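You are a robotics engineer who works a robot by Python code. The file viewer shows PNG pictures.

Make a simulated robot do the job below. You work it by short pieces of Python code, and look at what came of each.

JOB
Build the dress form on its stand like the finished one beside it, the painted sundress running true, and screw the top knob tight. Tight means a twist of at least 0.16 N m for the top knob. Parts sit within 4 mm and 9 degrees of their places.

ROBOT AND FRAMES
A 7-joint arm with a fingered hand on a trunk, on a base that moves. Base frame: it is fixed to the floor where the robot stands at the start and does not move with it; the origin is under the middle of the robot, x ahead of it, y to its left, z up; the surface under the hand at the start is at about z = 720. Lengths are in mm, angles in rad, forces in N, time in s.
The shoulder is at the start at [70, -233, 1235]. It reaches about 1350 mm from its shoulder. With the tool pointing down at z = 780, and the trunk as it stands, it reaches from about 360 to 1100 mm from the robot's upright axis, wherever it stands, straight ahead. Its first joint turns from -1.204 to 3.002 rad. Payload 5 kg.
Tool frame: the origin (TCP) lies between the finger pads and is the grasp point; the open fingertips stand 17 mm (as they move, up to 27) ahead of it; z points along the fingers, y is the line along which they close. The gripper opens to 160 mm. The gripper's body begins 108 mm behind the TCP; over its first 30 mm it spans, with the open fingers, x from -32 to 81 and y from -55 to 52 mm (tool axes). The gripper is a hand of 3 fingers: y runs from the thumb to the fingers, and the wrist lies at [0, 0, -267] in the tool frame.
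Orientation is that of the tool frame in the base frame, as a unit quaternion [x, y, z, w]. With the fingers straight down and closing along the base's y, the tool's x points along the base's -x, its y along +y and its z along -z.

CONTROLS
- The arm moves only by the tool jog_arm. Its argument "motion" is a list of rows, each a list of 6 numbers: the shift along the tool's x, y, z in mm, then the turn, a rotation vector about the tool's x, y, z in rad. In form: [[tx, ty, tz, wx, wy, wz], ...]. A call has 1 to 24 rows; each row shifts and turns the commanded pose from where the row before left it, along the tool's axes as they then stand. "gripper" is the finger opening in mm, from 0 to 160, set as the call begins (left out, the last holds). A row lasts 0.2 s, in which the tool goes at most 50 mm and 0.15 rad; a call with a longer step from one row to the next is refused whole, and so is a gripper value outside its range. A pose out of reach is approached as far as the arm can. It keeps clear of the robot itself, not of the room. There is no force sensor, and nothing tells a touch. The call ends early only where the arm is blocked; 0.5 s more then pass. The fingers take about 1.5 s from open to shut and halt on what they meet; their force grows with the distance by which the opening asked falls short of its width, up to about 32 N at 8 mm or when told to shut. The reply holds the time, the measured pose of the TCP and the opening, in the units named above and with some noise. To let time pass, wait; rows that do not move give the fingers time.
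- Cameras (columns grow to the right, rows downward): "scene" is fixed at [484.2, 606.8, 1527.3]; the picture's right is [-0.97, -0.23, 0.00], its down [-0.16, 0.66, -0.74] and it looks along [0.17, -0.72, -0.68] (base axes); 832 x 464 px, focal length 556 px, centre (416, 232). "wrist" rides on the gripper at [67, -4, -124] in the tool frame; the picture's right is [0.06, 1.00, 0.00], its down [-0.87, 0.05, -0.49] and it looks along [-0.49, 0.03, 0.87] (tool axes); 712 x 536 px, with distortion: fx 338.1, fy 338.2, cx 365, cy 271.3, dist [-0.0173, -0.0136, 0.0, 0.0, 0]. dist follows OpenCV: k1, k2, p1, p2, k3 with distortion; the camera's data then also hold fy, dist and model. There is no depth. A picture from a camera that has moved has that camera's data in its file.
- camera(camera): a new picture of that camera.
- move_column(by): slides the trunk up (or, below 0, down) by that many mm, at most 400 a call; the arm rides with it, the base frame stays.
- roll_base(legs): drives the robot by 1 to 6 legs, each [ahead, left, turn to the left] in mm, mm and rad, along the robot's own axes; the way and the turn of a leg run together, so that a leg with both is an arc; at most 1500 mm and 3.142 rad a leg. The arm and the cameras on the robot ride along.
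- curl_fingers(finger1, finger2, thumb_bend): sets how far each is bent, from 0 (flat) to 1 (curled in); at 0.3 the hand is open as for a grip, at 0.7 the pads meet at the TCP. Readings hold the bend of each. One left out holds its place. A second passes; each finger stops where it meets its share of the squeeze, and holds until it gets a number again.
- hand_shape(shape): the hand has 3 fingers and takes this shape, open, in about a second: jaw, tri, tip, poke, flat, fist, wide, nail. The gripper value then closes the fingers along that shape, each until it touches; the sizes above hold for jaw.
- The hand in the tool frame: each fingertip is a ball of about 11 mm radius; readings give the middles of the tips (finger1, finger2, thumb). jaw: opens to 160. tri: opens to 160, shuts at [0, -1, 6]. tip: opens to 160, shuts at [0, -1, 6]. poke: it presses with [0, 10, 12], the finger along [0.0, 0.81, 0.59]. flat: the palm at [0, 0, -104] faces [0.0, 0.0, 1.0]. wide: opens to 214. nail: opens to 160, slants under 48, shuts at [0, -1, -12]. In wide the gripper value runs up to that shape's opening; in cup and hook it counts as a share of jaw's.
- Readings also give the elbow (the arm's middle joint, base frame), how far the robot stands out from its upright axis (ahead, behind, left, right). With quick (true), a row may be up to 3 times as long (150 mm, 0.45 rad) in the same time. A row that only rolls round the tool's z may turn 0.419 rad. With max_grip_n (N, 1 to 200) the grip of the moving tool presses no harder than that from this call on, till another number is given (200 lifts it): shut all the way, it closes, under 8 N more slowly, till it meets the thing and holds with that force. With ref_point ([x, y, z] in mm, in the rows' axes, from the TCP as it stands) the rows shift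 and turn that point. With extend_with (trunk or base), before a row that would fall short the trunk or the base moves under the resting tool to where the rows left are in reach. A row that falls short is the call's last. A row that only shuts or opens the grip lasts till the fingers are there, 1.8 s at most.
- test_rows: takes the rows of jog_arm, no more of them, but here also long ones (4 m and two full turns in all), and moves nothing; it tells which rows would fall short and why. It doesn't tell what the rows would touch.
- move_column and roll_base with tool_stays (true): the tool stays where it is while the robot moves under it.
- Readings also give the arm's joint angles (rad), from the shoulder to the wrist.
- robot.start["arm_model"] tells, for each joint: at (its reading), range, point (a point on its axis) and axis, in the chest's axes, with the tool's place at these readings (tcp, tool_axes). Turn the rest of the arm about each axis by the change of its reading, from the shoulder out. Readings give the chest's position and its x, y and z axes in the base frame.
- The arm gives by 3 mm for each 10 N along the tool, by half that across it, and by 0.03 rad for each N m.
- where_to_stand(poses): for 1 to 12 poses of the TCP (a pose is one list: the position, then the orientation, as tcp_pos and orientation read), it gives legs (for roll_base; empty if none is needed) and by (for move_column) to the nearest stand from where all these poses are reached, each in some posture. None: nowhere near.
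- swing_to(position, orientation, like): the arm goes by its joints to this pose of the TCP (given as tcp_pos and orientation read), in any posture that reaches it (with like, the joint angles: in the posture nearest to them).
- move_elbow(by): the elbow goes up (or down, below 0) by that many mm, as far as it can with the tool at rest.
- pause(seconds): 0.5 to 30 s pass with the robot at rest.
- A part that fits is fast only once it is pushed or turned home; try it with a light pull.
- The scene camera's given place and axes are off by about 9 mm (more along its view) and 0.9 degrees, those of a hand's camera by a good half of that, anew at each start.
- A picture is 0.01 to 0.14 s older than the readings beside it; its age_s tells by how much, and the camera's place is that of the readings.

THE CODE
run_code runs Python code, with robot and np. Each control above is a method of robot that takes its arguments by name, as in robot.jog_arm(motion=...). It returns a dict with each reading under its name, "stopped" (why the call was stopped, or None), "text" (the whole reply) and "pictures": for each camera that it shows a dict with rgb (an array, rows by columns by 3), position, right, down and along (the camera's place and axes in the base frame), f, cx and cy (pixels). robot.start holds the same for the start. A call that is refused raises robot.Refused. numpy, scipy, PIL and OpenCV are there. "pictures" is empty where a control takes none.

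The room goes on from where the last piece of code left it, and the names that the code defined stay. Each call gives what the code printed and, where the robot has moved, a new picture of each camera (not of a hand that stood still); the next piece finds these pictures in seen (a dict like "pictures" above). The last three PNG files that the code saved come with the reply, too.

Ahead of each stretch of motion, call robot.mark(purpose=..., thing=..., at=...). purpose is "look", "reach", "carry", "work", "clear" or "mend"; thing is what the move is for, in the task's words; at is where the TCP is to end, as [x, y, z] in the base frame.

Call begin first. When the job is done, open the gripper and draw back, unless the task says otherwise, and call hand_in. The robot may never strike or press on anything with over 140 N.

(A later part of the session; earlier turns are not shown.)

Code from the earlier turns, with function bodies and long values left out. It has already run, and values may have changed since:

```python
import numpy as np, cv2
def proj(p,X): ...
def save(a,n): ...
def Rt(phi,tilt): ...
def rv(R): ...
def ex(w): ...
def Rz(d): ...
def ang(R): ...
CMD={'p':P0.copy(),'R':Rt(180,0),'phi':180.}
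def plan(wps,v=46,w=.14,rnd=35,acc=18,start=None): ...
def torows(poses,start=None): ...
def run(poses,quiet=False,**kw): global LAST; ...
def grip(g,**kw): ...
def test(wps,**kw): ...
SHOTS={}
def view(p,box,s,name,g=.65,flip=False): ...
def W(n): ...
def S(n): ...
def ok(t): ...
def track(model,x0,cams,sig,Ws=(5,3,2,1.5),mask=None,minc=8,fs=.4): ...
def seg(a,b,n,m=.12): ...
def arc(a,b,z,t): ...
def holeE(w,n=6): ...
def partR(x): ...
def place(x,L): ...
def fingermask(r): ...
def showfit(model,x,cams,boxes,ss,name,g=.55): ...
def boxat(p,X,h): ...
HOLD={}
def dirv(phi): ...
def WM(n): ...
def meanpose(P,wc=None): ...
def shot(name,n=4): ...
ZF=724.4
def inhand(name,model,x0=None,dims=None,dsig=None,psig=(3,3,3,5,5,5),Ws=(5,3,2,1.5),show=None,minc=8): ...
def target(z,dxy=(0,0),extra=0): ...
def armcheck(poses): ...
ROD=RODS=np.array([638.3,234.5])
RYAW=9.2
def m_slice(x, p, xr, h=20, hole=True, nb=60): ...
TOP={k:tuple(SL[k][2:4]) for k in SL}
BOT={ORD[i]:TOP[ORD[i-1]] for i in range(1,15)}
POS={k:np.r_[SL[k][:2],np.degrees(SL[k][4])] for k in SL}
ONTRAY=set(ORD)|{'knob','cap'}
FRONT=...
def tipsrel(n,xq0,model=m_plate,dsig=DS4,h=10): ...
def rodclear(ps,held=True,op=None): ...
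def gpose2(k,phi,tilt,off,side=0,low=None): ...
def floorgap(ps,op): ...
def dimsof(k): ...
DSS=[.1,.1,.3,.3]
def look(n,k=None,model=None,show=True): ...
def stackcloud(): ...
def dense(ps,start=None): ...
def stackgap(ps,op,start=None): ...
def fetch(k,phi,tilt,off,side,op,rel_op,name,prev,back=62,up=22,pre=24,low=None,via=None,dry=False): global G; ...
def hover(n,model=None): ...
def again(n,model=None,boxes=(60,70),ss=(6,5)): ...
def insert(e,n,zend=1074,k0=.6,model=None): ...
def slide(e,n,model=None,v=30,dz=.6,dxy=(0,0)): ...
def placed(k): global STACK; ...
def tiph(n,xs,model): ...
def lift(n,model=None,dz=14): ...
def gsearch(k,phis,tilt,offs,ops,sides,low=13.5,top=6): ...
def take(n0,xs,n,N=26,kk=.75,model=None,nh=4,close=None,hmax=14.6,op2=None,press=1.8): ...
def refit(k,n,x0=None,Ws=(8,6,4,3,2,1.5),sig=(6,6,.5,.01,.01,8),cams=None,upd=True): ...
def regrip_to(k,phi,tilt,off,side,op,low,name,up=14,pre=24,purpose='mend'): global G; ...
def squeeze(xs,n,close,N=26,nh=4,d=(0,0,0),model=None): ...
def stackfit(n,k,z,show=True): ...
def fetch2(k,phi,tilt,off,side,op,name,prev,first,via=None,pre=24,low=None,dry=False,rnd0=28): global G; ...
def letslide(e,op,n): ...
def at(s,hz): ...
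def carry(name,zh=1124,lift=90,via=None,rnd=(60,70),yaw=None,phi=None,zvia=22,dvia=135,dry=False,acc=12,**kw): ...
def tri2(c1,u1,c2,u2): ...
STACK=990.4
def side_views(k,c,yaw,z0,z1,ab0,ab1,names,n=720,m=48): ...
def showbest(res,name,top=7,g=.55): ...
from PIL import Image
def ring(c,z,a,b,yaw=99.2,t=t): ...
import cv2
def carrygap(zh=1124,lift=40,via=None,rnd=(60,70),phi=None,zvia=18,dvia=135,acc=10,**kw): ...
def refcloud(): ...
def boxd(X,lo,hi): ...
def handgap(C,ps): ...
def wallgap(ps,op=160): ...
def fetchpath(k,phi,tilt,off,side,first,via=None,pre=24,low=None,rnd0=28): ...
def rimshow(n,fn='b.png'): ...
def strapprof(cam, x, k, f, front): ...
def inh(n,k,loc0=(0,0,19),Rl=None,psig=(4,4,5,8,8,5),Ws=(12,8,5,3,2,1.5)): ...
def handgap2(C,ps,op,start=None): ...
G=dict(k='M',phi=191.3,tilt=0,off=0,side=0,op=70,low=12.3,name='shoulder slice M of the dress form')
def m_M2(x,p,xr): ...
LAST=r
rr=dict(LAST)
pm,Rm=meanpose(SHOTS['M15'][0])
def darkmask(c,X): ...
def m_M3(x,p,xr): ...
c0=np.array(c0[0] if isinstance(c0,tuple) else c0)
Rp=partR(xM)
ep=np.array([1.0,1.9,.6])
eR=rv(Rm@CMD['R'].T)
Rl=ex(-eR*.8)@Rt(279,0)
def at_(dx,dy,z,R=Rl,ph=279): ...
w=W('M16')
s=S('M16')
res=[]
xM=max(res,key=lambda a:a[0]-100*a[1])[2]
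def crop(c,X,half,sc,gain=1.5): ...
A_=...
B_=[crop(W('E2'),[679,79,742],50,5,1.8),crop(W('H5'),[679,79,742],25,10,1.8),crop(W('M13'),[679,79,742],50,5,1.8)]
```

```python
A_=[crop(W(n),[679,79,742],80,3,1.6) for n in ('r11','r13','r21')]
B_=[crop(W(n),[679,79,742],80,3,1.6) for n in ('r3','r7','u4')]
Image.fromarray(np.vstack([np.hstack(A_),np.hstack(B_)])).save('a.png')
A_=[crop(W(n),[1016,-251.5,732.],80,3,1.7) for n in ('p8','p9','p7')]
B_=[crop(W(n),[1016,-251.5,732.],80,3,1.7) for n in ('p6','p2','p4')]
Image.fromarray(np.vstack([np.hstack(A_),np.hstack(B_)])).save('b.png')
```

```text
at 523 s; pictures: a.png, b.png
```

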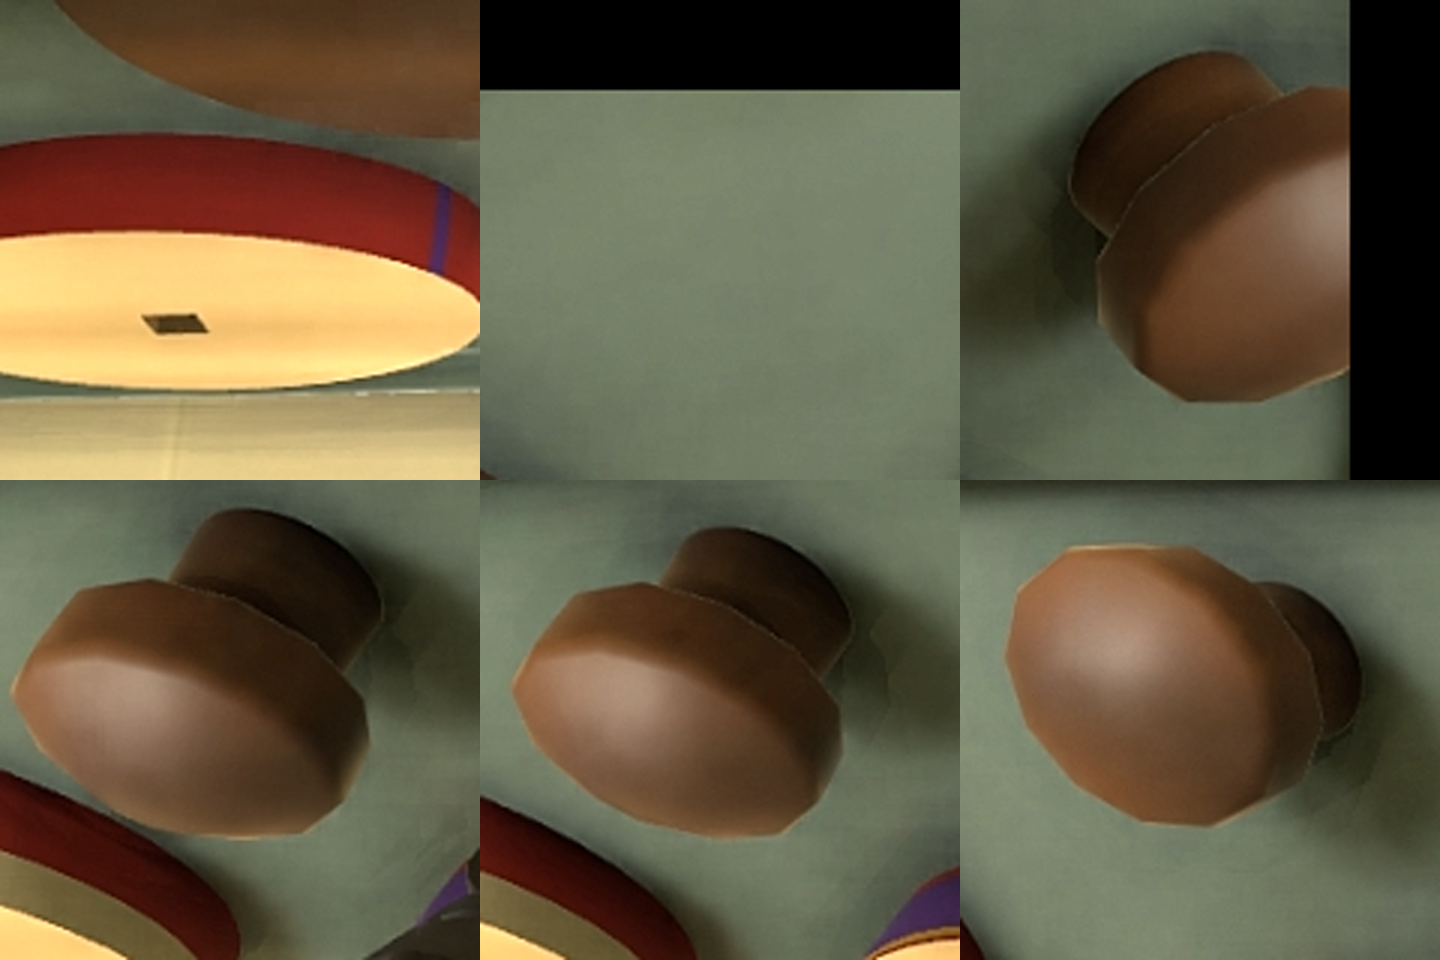

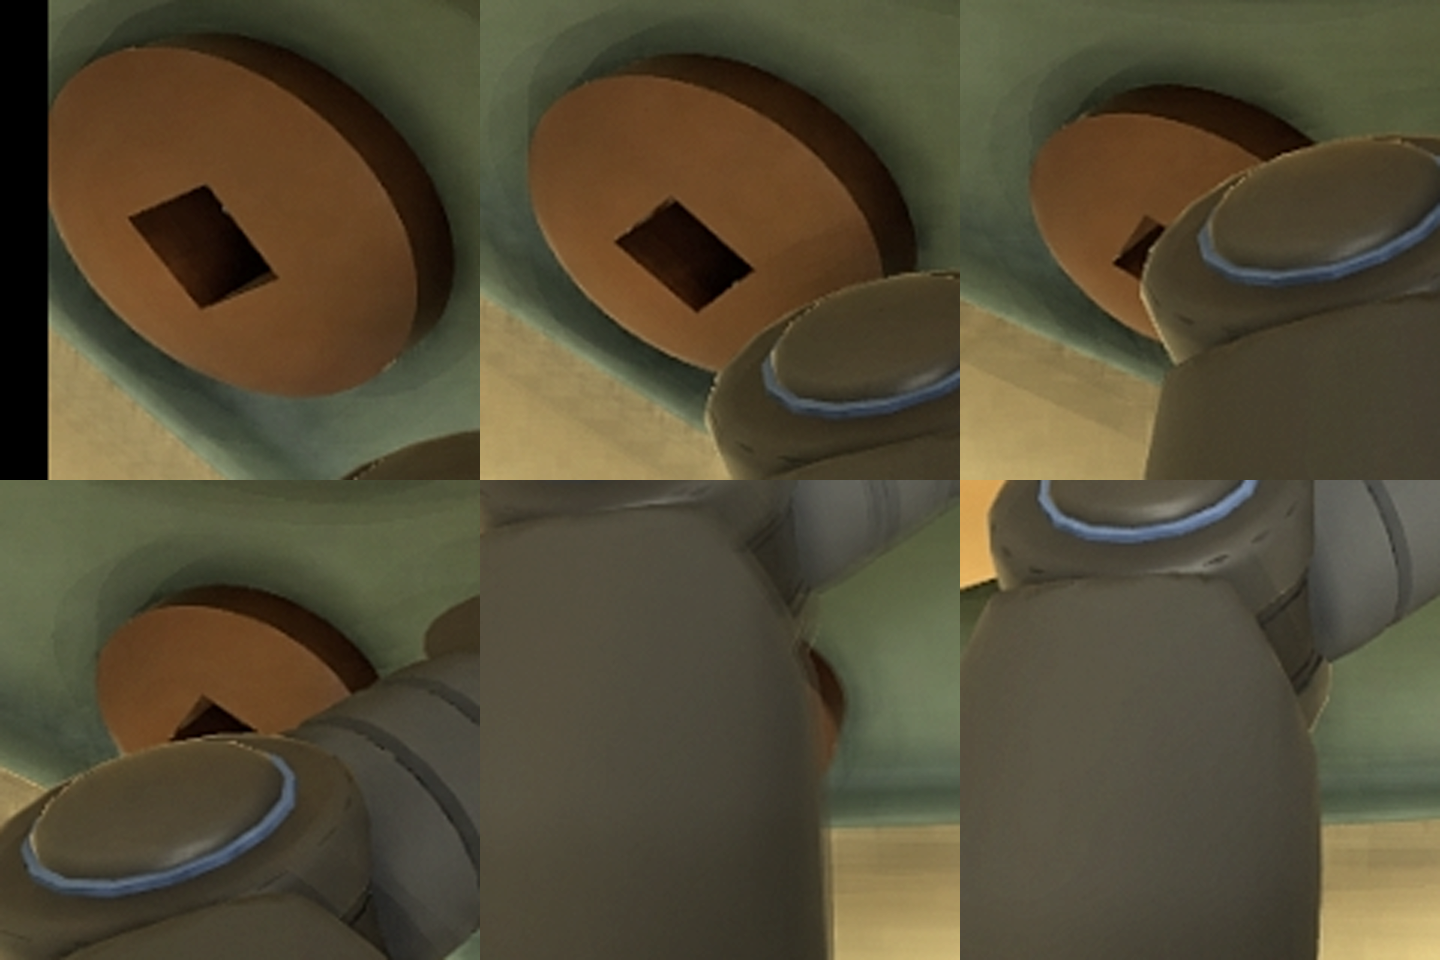

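```python
def m_cap(x,p,xr):
    # x: centre of the UNDERSIDE+12 (top), tilts, yaw; R, wall height, top height, hole
    R_,h1,h2,hw=x[6:10]; c=partR(xr).T@(p['position']-xr[:3]); a=np.arctan2(c[1],c[0]); rho=np.hypot(c[0],c[1])
    L=[(X+[0,0,h2-12],T) for X,T in holeE(hw)]+[arc(R_,R_,h1-12,np.linspace(0,2*np.pi,48,endpoint=False))]
    if rho>xr[6]*1.3:
        da=np.arccos(xr[6]/rho)*.85; L.append(arc(R_,R_,-12,a+np.linspace(-da,da,20)))
    return place(x,L)
def knobmodel(x,p,xr,ng=12):
    # x: centre of the underside, tilts, yaw; stem r, head R, head z1, head z2
    rs,Rh,z1,z2=x[6:10]; c=partR(xr).T@(p['position']-xr[:3]); a=np.arctan2(c[1],c[0]); rho=np.hypot(c[0],c[1]); L=[]
    th=np.arange(ng+1)*2*np.pi/ng; V=np.c_[np.cos(th),np.sin(th),0*th]
    for i in range(ng):
        m_=(V[i]+V[i+1])/2; n=m_/np.linalg.norm(m_); f=(c-m_*xr[7])@n/np.linalg.norm(c)
        if f>.12: L.append(seg(V[i]*Rh+[0,0,z1],V[i+1]*Rh+[0,0,z1],4,.2))
        if f<-.05: L.append(seg(V[i]*Rh+[0,0,z2],V[i+1]*Rh+[0,0,z2],4,.2))
    if rho>xr[6]*1.5:
        da=np.arccos(xr[6]/rho)*.9; t=a+np.linspace(-da,da,16); X0,_=arc(xr[6],xr[6],0,t); k=(xr[8]-0)/(c[2]-0); q=X0+(c-X0)*k; vis=np.hypot(q[:,0],q[:,1])>xr[7]+1
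        if vis.any(): L.append(arc(rs,rs,0,t[vis]))
    return place(x,L)
# cap
cams=[W('p8'),W('p9')]; best=[]
for yw in (0,15,30,45,60,75):
    x,inf=track(m_cap,np.r_[1016,-251.5,736.4,0,0,yw,23.3,8,12,12.54],[cams[0]],np.r_[4,4,.3,.01,.01,10,2,2,2,.3],Ws=(14,10,6,4,3,2,1.5)); best.append((inf['n'],inf['med'],x)); print(inf['n'],inf['med'],x.round(1))
xc=max(best,key=lambda a:a[0]-50*a[1])[2]
xc,inf=track(m_cap,xc,[cams[0],S('J3')],np.r_[4,4,.3,.01,.01,10,2,2,2,.3],Ws=(3,2,1.5)); print(xc.round(2),inf)
showfit(m_cap,xc,[cams[0],S('J3')],[(0,150,150,300),boxat(S('J3'),xc[:3],18)],[4,16],'a.png')
best=[]
for yw in (0,10,20):
    x,inf=track(knobmodel,np.r_[679,79,724.4,0,0,yw,10.5,17,20,31],[W('r3'),W('u4')],np.r_[4,4,.5,.01,.01,10,2,2,4,4],Ws=(16,12,8,6,4,3,2,1.5)); best.append((inf['n'],inf['med'],x)); print(inf['n'],inf['med'],x.round(1))
xk=max(best,key=lambda a:a[0]-50*a[1])[2]; cams=[W('r3'),W('u4')]
xk,inf=track(knobmodel,xk,cams,np.r_[4,4,.5,.01,.01,10,2,2,4,4],Ws=(3,2,1.5)); print(xk.round(2),inf)
showfit(knobmodel,xk,cams,[(0,135,160,295),(30,70,190,230)],[4,4],'b.png')
```

```text
85 0.07 [1016.4 -253.   736.4   -0.    -0.    -4.8   23.     8.    12.    12.7]
85 0.07 [1016.4 -253.   736.4   -0.    -0.    -4.8   23.     8.    12.    12.7]
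85 0.07 [1016.4 -253.   736.4   -0.    -0.    -4.9   23.     8.    12.    12.7]
85 0.07 [1016.4 -253.   736.4   -0.    -0.    85.1   23.     8.    12.    12.7]
85 0.07 [1016.4 -253.   736.4   -0.    -0.    85.1   23.     8.    12.    12.7]
85 0.07 [1016.4 -253.   736.4   -0.    -0.    85.1   23.     8.    12.    12.7]
[1016.45 -252.98  736.4     0.     -0.     -4.86   22.96    7.95   11.96   12.69] {'n': 177, 'med': 0.11, 'sd': array([0.18, 0.03, 0.18, 0.01, 0.01, 0.67, 0.05, 0.09, 0.09, 0.07])}
112 0.21 [678.6  83.4 722.2   0.    0.   -9.8   9.6  14.6  18.   28.8]
112 0.22 [678.6  83.4 722.3   0.    0.   -9.8   9.6  14.6  18.   28.8]
112 0.22 [678.6  83.4 722.3   0.    0.   20.2   9.6  14.6  18.   28.8]
[678.63  83.43 722.25   0.     0.    -9.85   9.59  14.58  18.    28.79] {'n': 112, 'med': 0.21, 'sd': array([0.09, 0.05, 0.16, 0.01, 0.01, 0.98, 0.1 , 0.07, 0.17, 0.18])}
at 523 s; pictures: a.png, b.png
```

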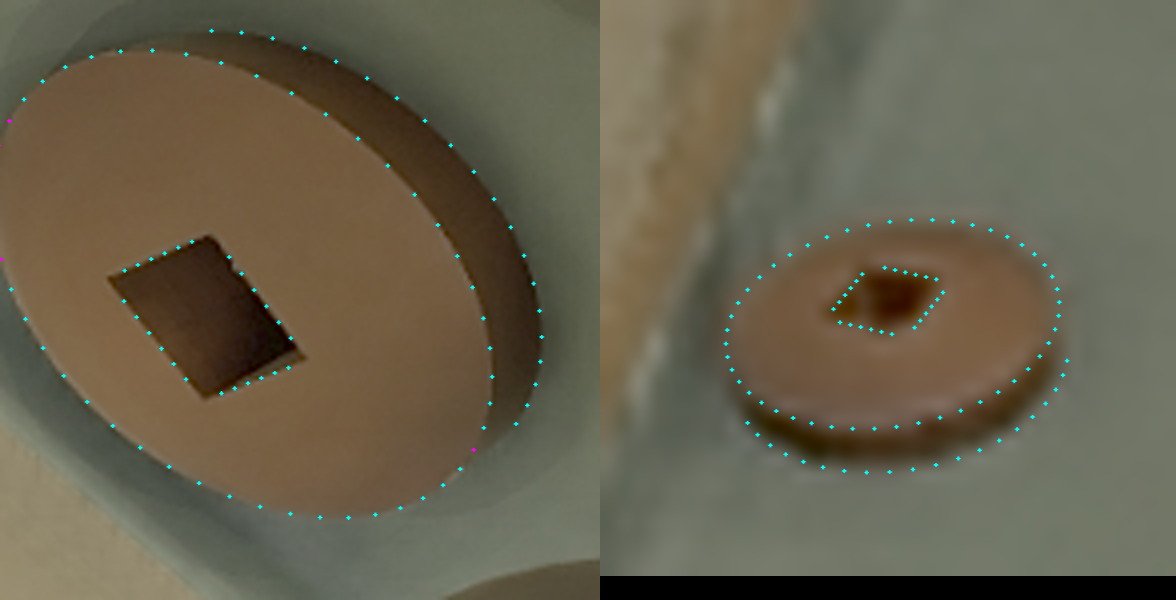

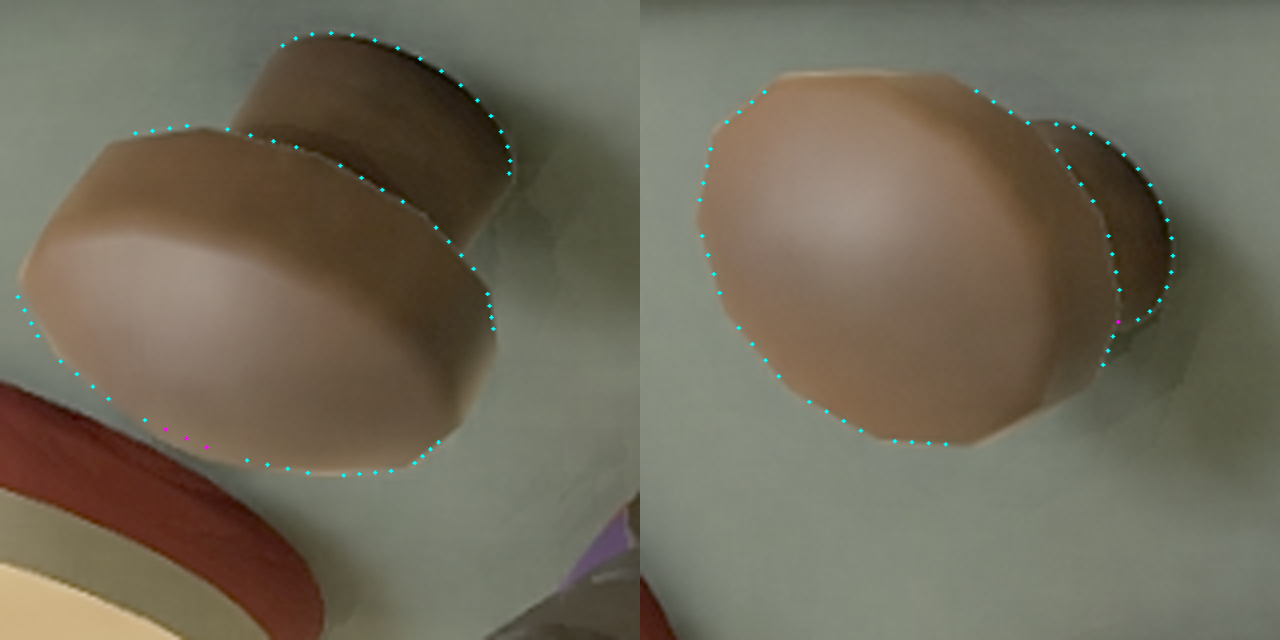

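```python
POS['cap']=np.array([1016.4,-253.0,-4.9]); POS['knob']=np.array([678.6,83.4,-9.8]); FRONT['N']=POS['N'][2]-90
G=dict(k='N',phi=195.7,tilt=0,off=0,side=0,op=50,low=-5.9,name='neck slice N of the dress form')
gR=Rt(195.7,0); gp=np.r_[POS['N'][:2],ZF+.3]
wps=[(CMD['p']+dirv(272)*60+[0,0,12],Rt(274,0),274),(np.array([600,70,1090.]),Rt(252,0),252),(gp+[6,20,75],Rt(200,0),200),(gp+[0,0,27],gR,195.7)]
ps=plan(wps,rnd=[30,80,35],acc=14); armcheck(ps); t=robot.test_rows(motion=torows(ps)); g=handgap2(stackcloud(),ps,110)
print(len(ps),t['text'].split('\n')[0],'stack gap (box)',g,[handgap2(stackcloud(),[ps[i]],110,ps[i-1]) for i in range(1,len(ps))])
if ok(t) and g>12:
    robot.mark(purpose='reach',thing=G['name'],at=gp.tolist()); run(ps,gripper=50,max_grip_n=200); xs=look('N0')
```

```text
wrist/forearm axis to rod [248. 285.] to finished form 294 joint margin 0.22 last q [ 1.8   0.77 -2.21  2.24 -1.08 -0.15  1.1 ]
15 every row is in reach stack gap (box) 29 [32, 35, 38, 42, 57, 81, 97, 104, 96, 98, 111, 126, 141, 150]
t 526.3 tcp [558.3 -66.4 755. ] ang [195.29  -0.09  -0.68] | err [-1.1 -1.6  3.3] [-0.68 -0.09 -0.41] w 49.7 stop None
   tips [[14.5, 34.9, -9.8], [-15.1, 35.7, -9.9], [-0.1, -36.1, -11.8]] q [1.77, 0.78, -2.164, 2.239, -1.136, -0.169, 1.114] elbow [487.0, -435.0, 1307.1] out [636.0, 280.0, 280.0, 707.0]
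   seen [558.94 -64.61 744.98  -0.03   0.01  15.42  20.85  20.91  29.8   24.78] shift [-0.5   0.21  0.52] 105 0.09 pose-cmd [-0.86 -0.73  1.89]
at 526 s; pictures: scene, wrist, a.png
```

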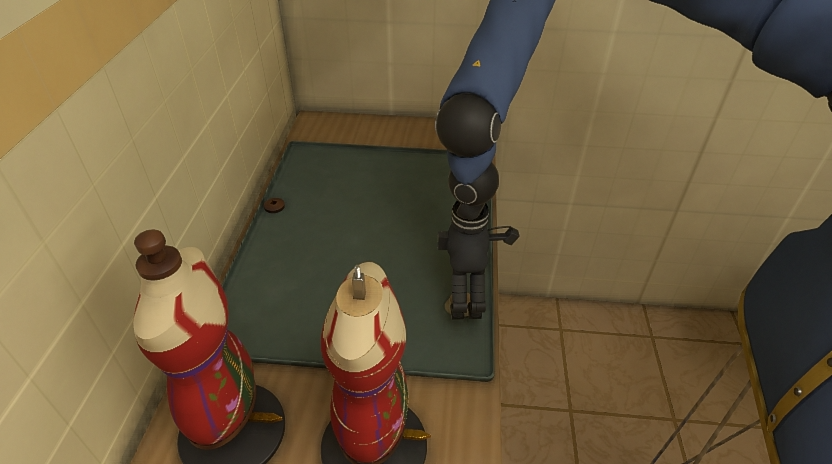

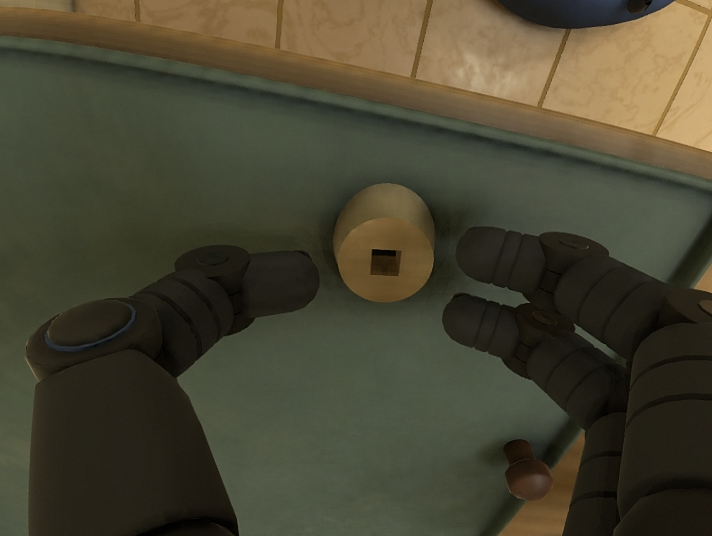

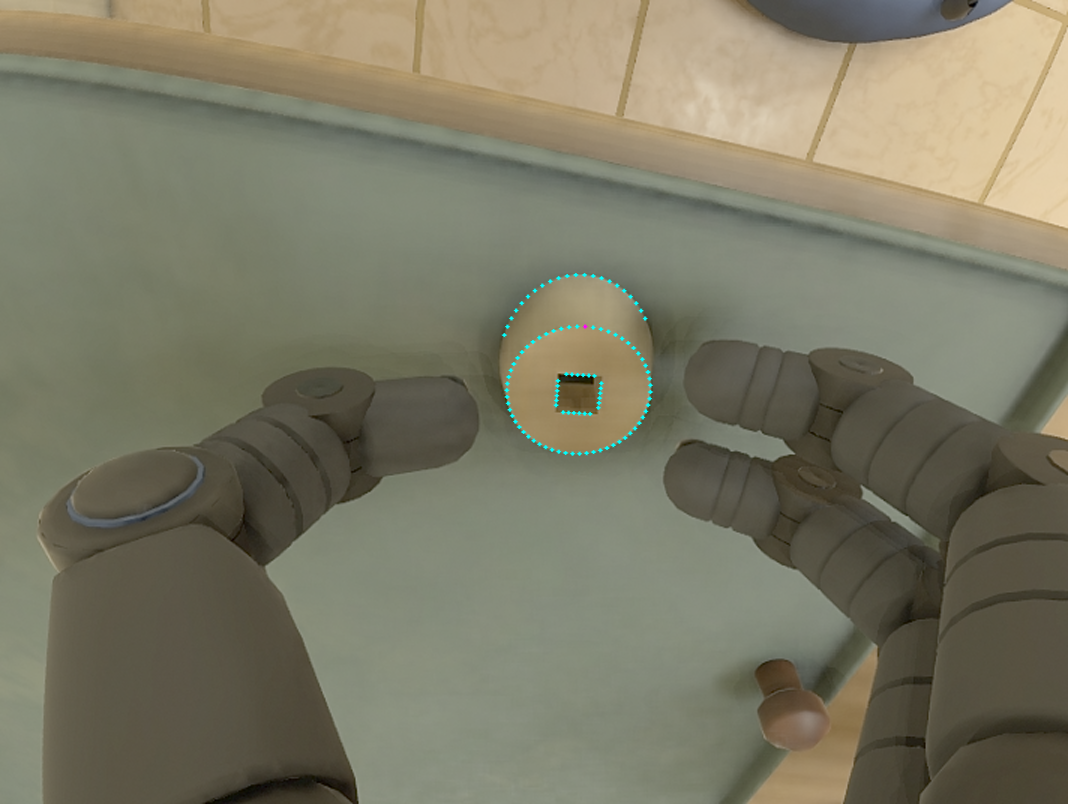

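```python
TOP['N']=(20.9,20.95); BOT['N']=(29.9,24.9)
pm,Rm=meanpose(SHOTS['N0'][0]); ep=pm-CMD['p']; eR=rv(Rm@CMD['R'].T); POS['N']=xs[[0,1,5]].copy(); FRONT['N']=POS['N'][2]-90
ph=xs[5]+180; gR=ex(-eR*.8)@Rt(ph,0)
gp=np.r_[xs[:2],xs[2]-20-2.2]-dirv(xs[5]+90)*.7-ep*np.array([.85,.85,.9])
h=CMD['p'][2]-gp[2]; lat=gp-CMD['p']; lat[2]=0; print(lat,h)
run([(CMD['p']+lat*a-[0,0,h*b],gR,ph) for a,b in ((.6,.1),(1,.34),(1,.66),(1,.88),(1,.97),(1,1))]); shot('N1',2); x1=tipsrel('N1',xs,m_slice,DSS,20)
xh=squeeze(x1,'N2',32,N=200,nh=4,d=np.array([0,0,-1.3]))
robot.mark(purpose='carry',thing=G['name'],at=[ROD[0],ROD[1],1072])
H0=dict(HOLD); p0=CMD['p'].copy(); run([(p0+[0,0,z],CMD['R'],CMD['phi']) for z in (2,5,9,13)]); shot('N3',3)
xh=inhand('N3',m_slice,None,dimsof('N'),DSS,psig=(3,3,4,6,6,4),Ws=(10,6,4,3,2,1.5),show=130); _=tipsrel('N3',xh,m_slice,DSS,20)
```

```text
[0.42  0.156 0.   ] 30.622294095315738
t 527.7 tcp [558.9 -65.9 725.7] ang [195.29  -0.08   0.24] | err [-1.  -1.2  4.6] [-0.14  0.05 -0.34] w 49.7 stop None
   tips [[15.1, 35.3, -11.0], [-14.8, 35.2, -10.9], [-0.1, -36.1, -11.8]] q [1.717, 0.78, -2.169, 2.204, -1.105, -0.201, 1.079] elbow [488.5, -435.3, 1279.7] out [645.0, 280.0, 280.0, 707.0]
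N1 [558.49 -64.95 744.41  -0.05  -0.01  15.4 ] 103 0.08 tcp rel [ 0.79 -0.73 -0.78] ang [180.    -0.03   0.31] tips [[-14.3, 34.5, 10.4], [15.6, 34.4, 10.3], [0.9, -36.9, 10.8]]
t 529.4 tcp [559.2 -65.1 723.1] ang [195.17   0.03   0.23] | err [-0.7 -0.4  3.3] [-0.13 -0.06 -0.46] w 39.1 stop None
   tips [[14.8, 30.6, -12.1], [-14.8, 30.8, -11.8], [0.7, -31.2, -13.2]] q [1.716, 0.78, -2.169, 2.204, -1.105, -0.202, 1.079] elbow [493.8, -434.7, 1281.0] out [645.0, 280.0, 280.0, 707.0]
   in hand [ 0.72  1.22 -2.52] world tilt/yaw [-0.1 -0.3 15.5]  n 106 med 0.06
N2 [558.58 -63.69 744.67  -0.07  -0.28  15.48] 106 0.06 tcp rel [ 0.83 -1.18 -2.72] ang [179.85  -0.19   0.45] tips [[-13.8, 29.4, 9.7], [15.8, 29.5, 9.3], [0.1, -32.5, 10.2]]
   wanted yaw 279.2 279.2
t 530.7 tcp [558.3 -67.  734.4] ang [195.29   0.03   0.23] | err [-1.6 -2.3  1.6] [-0.13 -0.06 -0.34] w 38.8 stop None
   tips [[15.4, 30.7, -11.3], [-14.9, 31.2, -10.9], [0.4, -30.6, -11.7]] q [1.731, 0.787, -2.161, 2.217, -1.119, -0.188, 1.086] elbow [485.3, -438.3, 1285.9] out [643.0, 280.0, 280.0, 710.0]
   in hand [ 0.47  1.34 -2.13] world tilt/yaw [-0.3 -0.4 15.5] moved [-0.25  0.12  0.39] [ 0.2 -0.1 -0. ] n 103 med 0.08
N3 [558.09 -64.57 756.33  -0.32  -0.29  15.52] 103 0.07 tcp rel [ 0.65 -1.29 -2.39] ang [179.82  -0.15   0.67] tips [[-14.6, 29.3, 9.3], [15.7, 29.7, 8.8], [0.2, -32.0, 9.0]]
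at 531 s; pictures: scene, wrist, a.png
```

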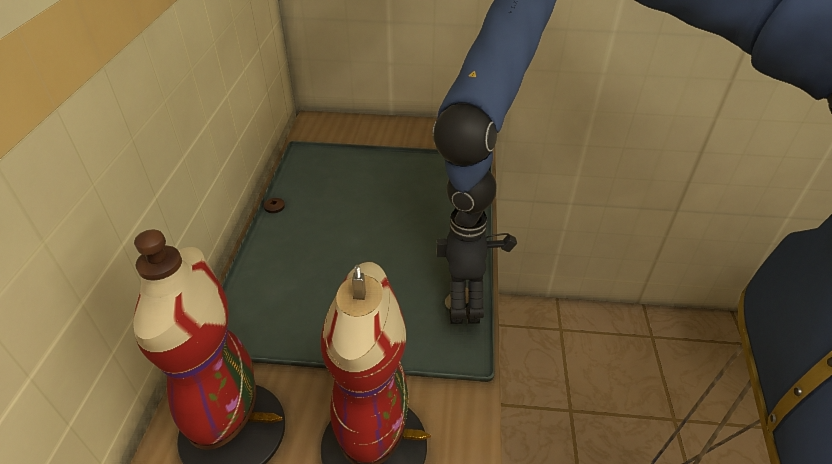

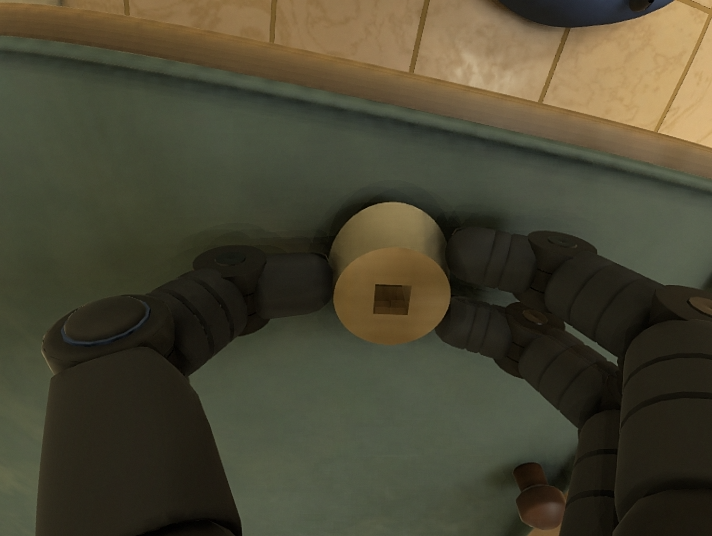

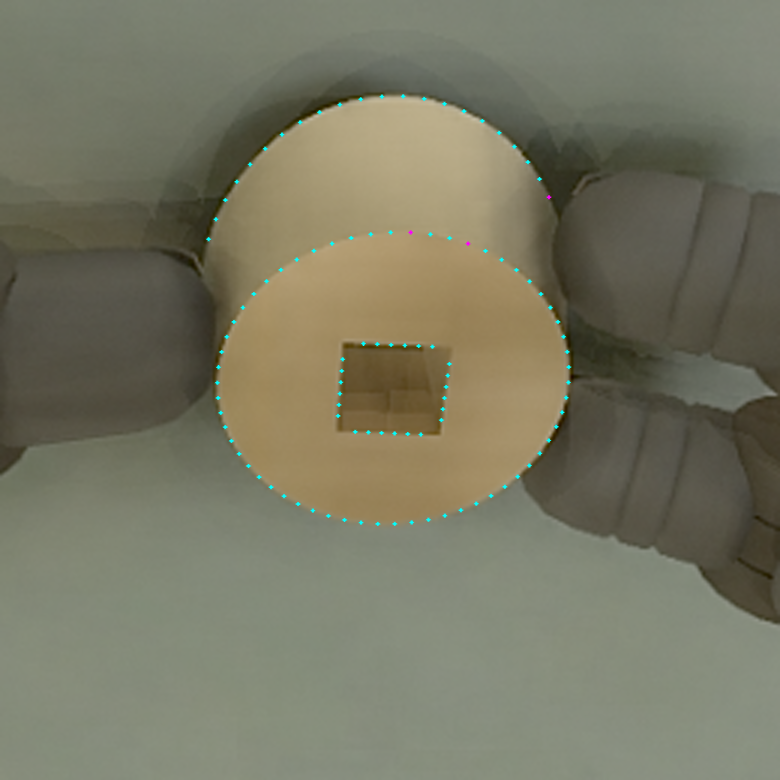

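```python
ONTRAY.discard('N'); HOLD['yaw']=RYAW+90; print(HOLD)
off=np.array([-1.4,-2.0]); hv,Rh=target(1123,dxy=off); ph=ang(Rh)[0]%360; p0=CMD['p'].copy(); print(hv,ph)
def Rl_(phi): return Rz(phi-ph)@Rh
wps=[(p0+[4,2,22],Rl_(CMD['phi']+5),CMD['phi']+5),(np.array([622,-22,850.]),Rl_(262),262),(np.array([645,50,1138.]),Rh,ph),(hv+[1,-25,12],Rh,ph),(hv,Rh,ph)]
ps=plan(wps,rnd=(15,70,80,14),acc=7,v=40,w=.125); armcheck(ps); t=test(wps,rnd=(15,70,80,14),acc=7,v=40,w=.125); rc=rodclear(ps); g=[handgap2(stackcloud(),[ps[i]],110,ps[i-1]) for i in range(1,len(ps))]
print(len(ps),rc,g)
if ok(t) and abs(ph-279)<3 and min(r_[0] for r_ in rc)>7 and min(g)>20:
    run(ps); e=hover('N4')
```

```text
{'h': 20, 'ab': (np.float64(29.9), np.float64(24.9)), 'yaw': 99.2, 'R': array([[-1.   ,  0.003,  0.004],
       [ 0.003,  1.   ,  0.012],
       [-0.004,  0.012, -1.   ]]), 'loc': array([ 0.474,  1.34 , -2.129])}
[ 638.125  233.165 1120.853] 279.0280760988397
   wrist/forearm axis to rod [249. 275.] to finished form 291 joint margin 0.13 last q [ 2.2   0.27 -1.84  1.91 -1.29  0.55 -0.09]
24 every row is in reach
fingertips at the last pose, as now bent (base frame): [[611.0, 215.0, 1132.0], [606.0, 245.0, 1132.0], [670.0, 239.0, 1132.0]]
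25 [(14.3, 24.8), (46.5, 24.8), (9.0, 24.8)] [153, 150, 144, 139, 134, 131, 130, 130, 129, 124, 114, 110, 112, 114, 104, 93, 83, 72, 58, 45, 44, 40, 34, 32]
t 536.4 tcp [ 640.8  234.1 1120.3] ang [278.43  -1.     0.8 ] | err [ 2.7  0.9 -0.6] [-0.76  0.   -0.59] w 38.4 stop None
   tips [[15.4, 30.7, -11.3], [-14.9, 31.2, -10.9], [0.9, -31.0, -12.7]] q [2.278, 0.241, -1.927, 1.909, -1.194, 0.597, -0.065] elbow [497.4, -164.3, 1585.6] out [733.0, 280.0, 280.0, 416.0]
   in hand [ 1.11  1.57 -1.45] world tilt/yaw [ -3.9  -0.4 100.9] moved [0.64 0.23 0.68] [-0.1  3.5 -2.2] n 103 med 0.11
   seen: under-rod [ 0.27 -0.73] z 1122.2 tilt [-0.8  -0.19] yaw 99.2 dims [20.95 21.01 29.93 24.9 ] sd [0.15 0.35 0.36 0.21 0.21 0.54] [(103, 0.1), (104, 0.09)]
   true-cmd [1.95 0.83 0.22] in hand moved [-1.1  -0.03  0.39] [ 0.4 -3.2  1.7]
at 536 s; pictures: scene, wrist, a.png
```

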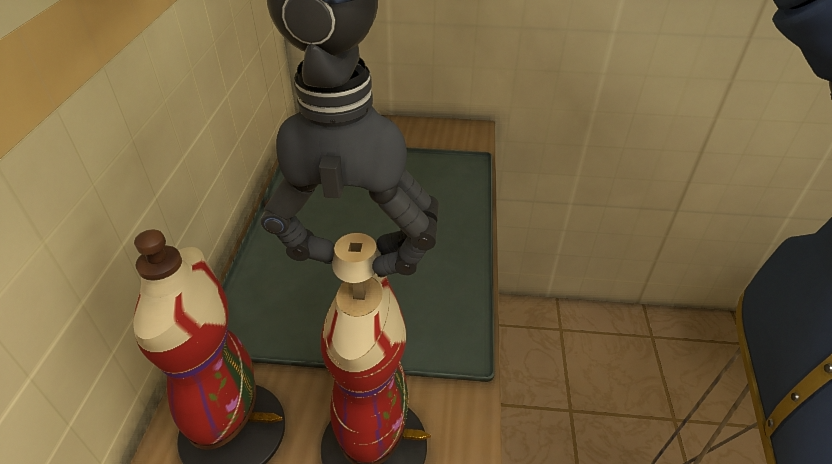

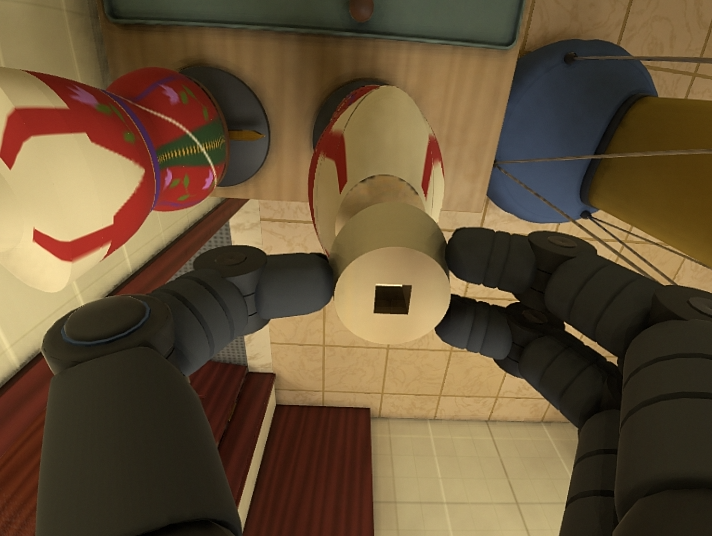

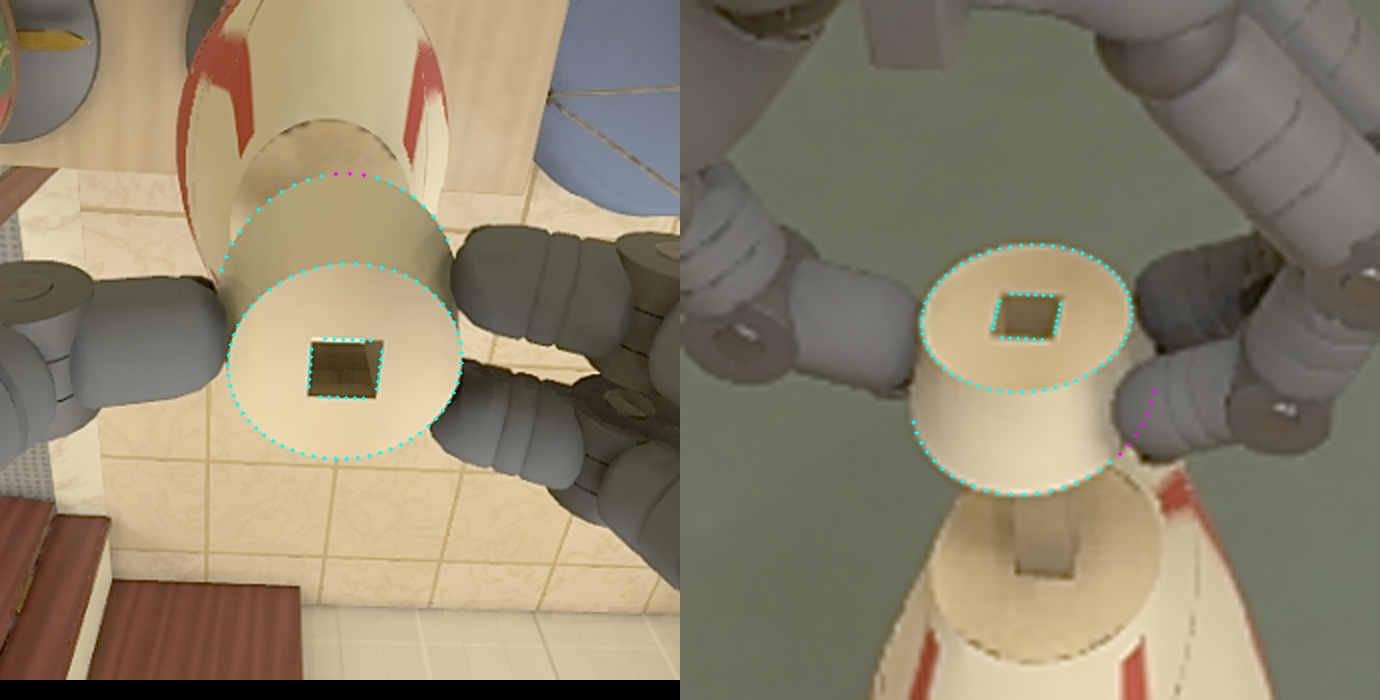

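```python
e=insert(e,'N5',zend=1074,k0=.9)
```

```text
seen: under-rod [-0.09  0.36] z 1104.6 tilt [ 0.29 -0.03] yaw 99.0 dims [20.94 21.01 29.93 24.89] sd [0.15 0.34 0.37 0.22 0.21 0.55] [(105, 0.11), (105, 0.09)]
   true-cmd [1.63 1.13 0.8 ] in hand moved [ 0.02 -0.03  0.  ] [ 0.1 -0.   0.2]
t 539.8 tcp [ 640.5  234.4 1071.6] ang [278.92  -0.1    0.82] | err [ 2.   0.5 -0.7] [-0.28 -0.11 -0.19] w 38.4 stop None
   tips [[15.4, 30.7, -11.3], [-14.9, 31.2, -10.9], [0.9, -31.0, -12.7]] q [2.218, 0.241, -1.948, 1.941, -1.152, 0.522, -0.04] elbow [520.8, -158.7, 1558.2] out [733.0, 280.0, 280.0, 419.0]
   seen: under-rod [-0.25  0.21] z 1072.3 tilt [0.04 0.06] yaw 100.1 dims [20.94 21.02 29.94 24.9 ] sd [0.16 0.33 0.4  0.25 0.23 0.59] [(101, 0.08), (102, 0.13)]
   true-cmd [ 1.1   1.07 -1.  ] in hand moved [-0.05  0.03  0.07] [-0.2 -0.1 -0.7]
   on the rod: True
at 540 s; pictures: scene, wrist, a.png
```

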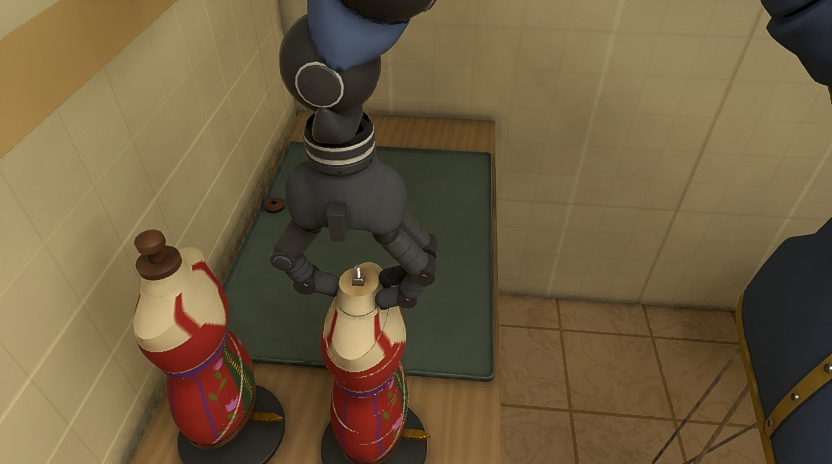

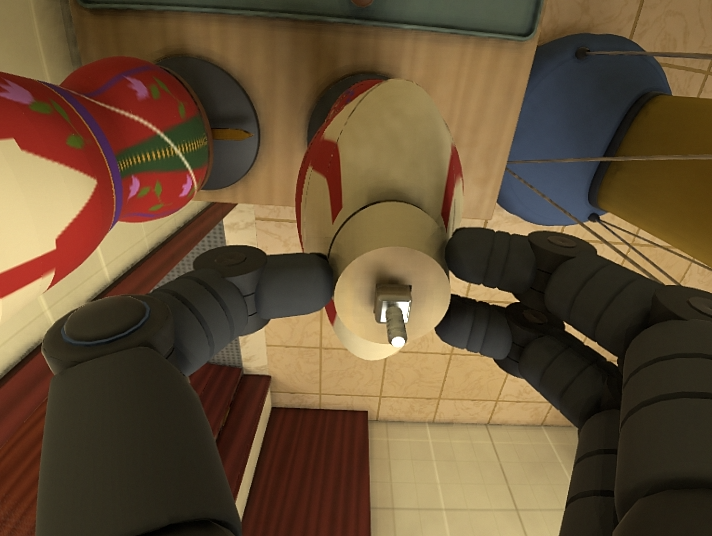

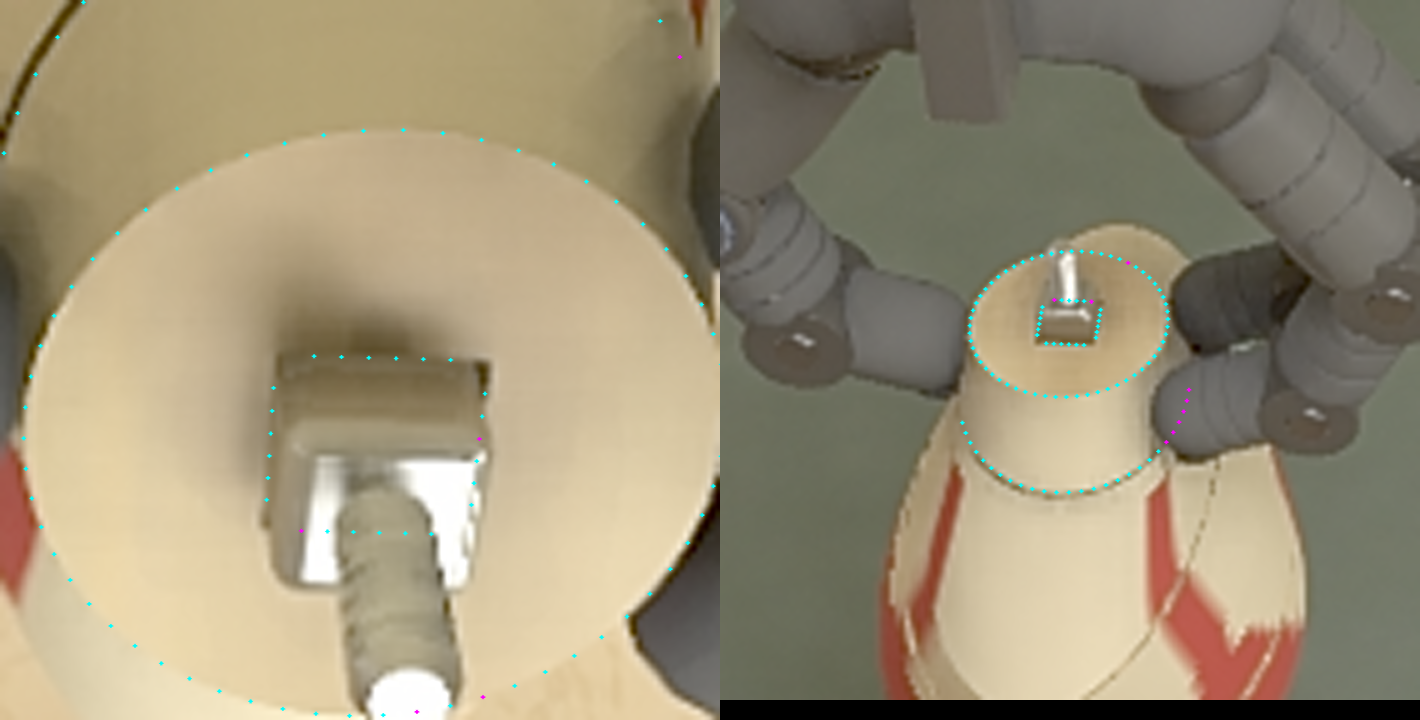

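```python
robot.mark(purpose='clear',thing=G['name'],at=CMD['p'].tolist()); grip(51); shot('N6',4); xt=stackfit('N6','N',1090.4)
if abs(xt[2]-1090.4)<2: placed('N')
print(STACK)
a_=view(W('J0'),(470,420,600,536),7,None,.5); b_=view(S('J3'),(255,0,325,130),6.2,None,.5)
H_=max(a_.shape[0],b_.shape[0]); save(np.hstack([np.pad(q,((0,H_-q.shape[0]),(0,0),(0,0))) for q in (a_,view(S('E0'),(255,0,325,130),6.2,None,.5))]),'b.png')
```

```text
t 540.8 tcp [ 640.3  234.5 1071.6] ang [278.92  -0.1    0.82] | err [ 1.8  0.6 -0.7] [-0.28 -0.11 -0.19] w 50.0 stop None
   tips [[15.8, 35.2, -10.2], [-15.1, 36.2, -8.7], [0.7, -38.0, -10.4]] q [2.218, 0.241, -1.948, 1.941, -1.152, 0.522, -0.04] elbow [520.8, -158.7, 1558.2] out [735.0, 280.0, 280.0, 419.0]
   top of N [ 637.72  234.21 1089.68    0.23   -0.25   98.67] 196 0.27
1090.4
at 541 s; pictures: scene, wrist, a.png, b.png
```

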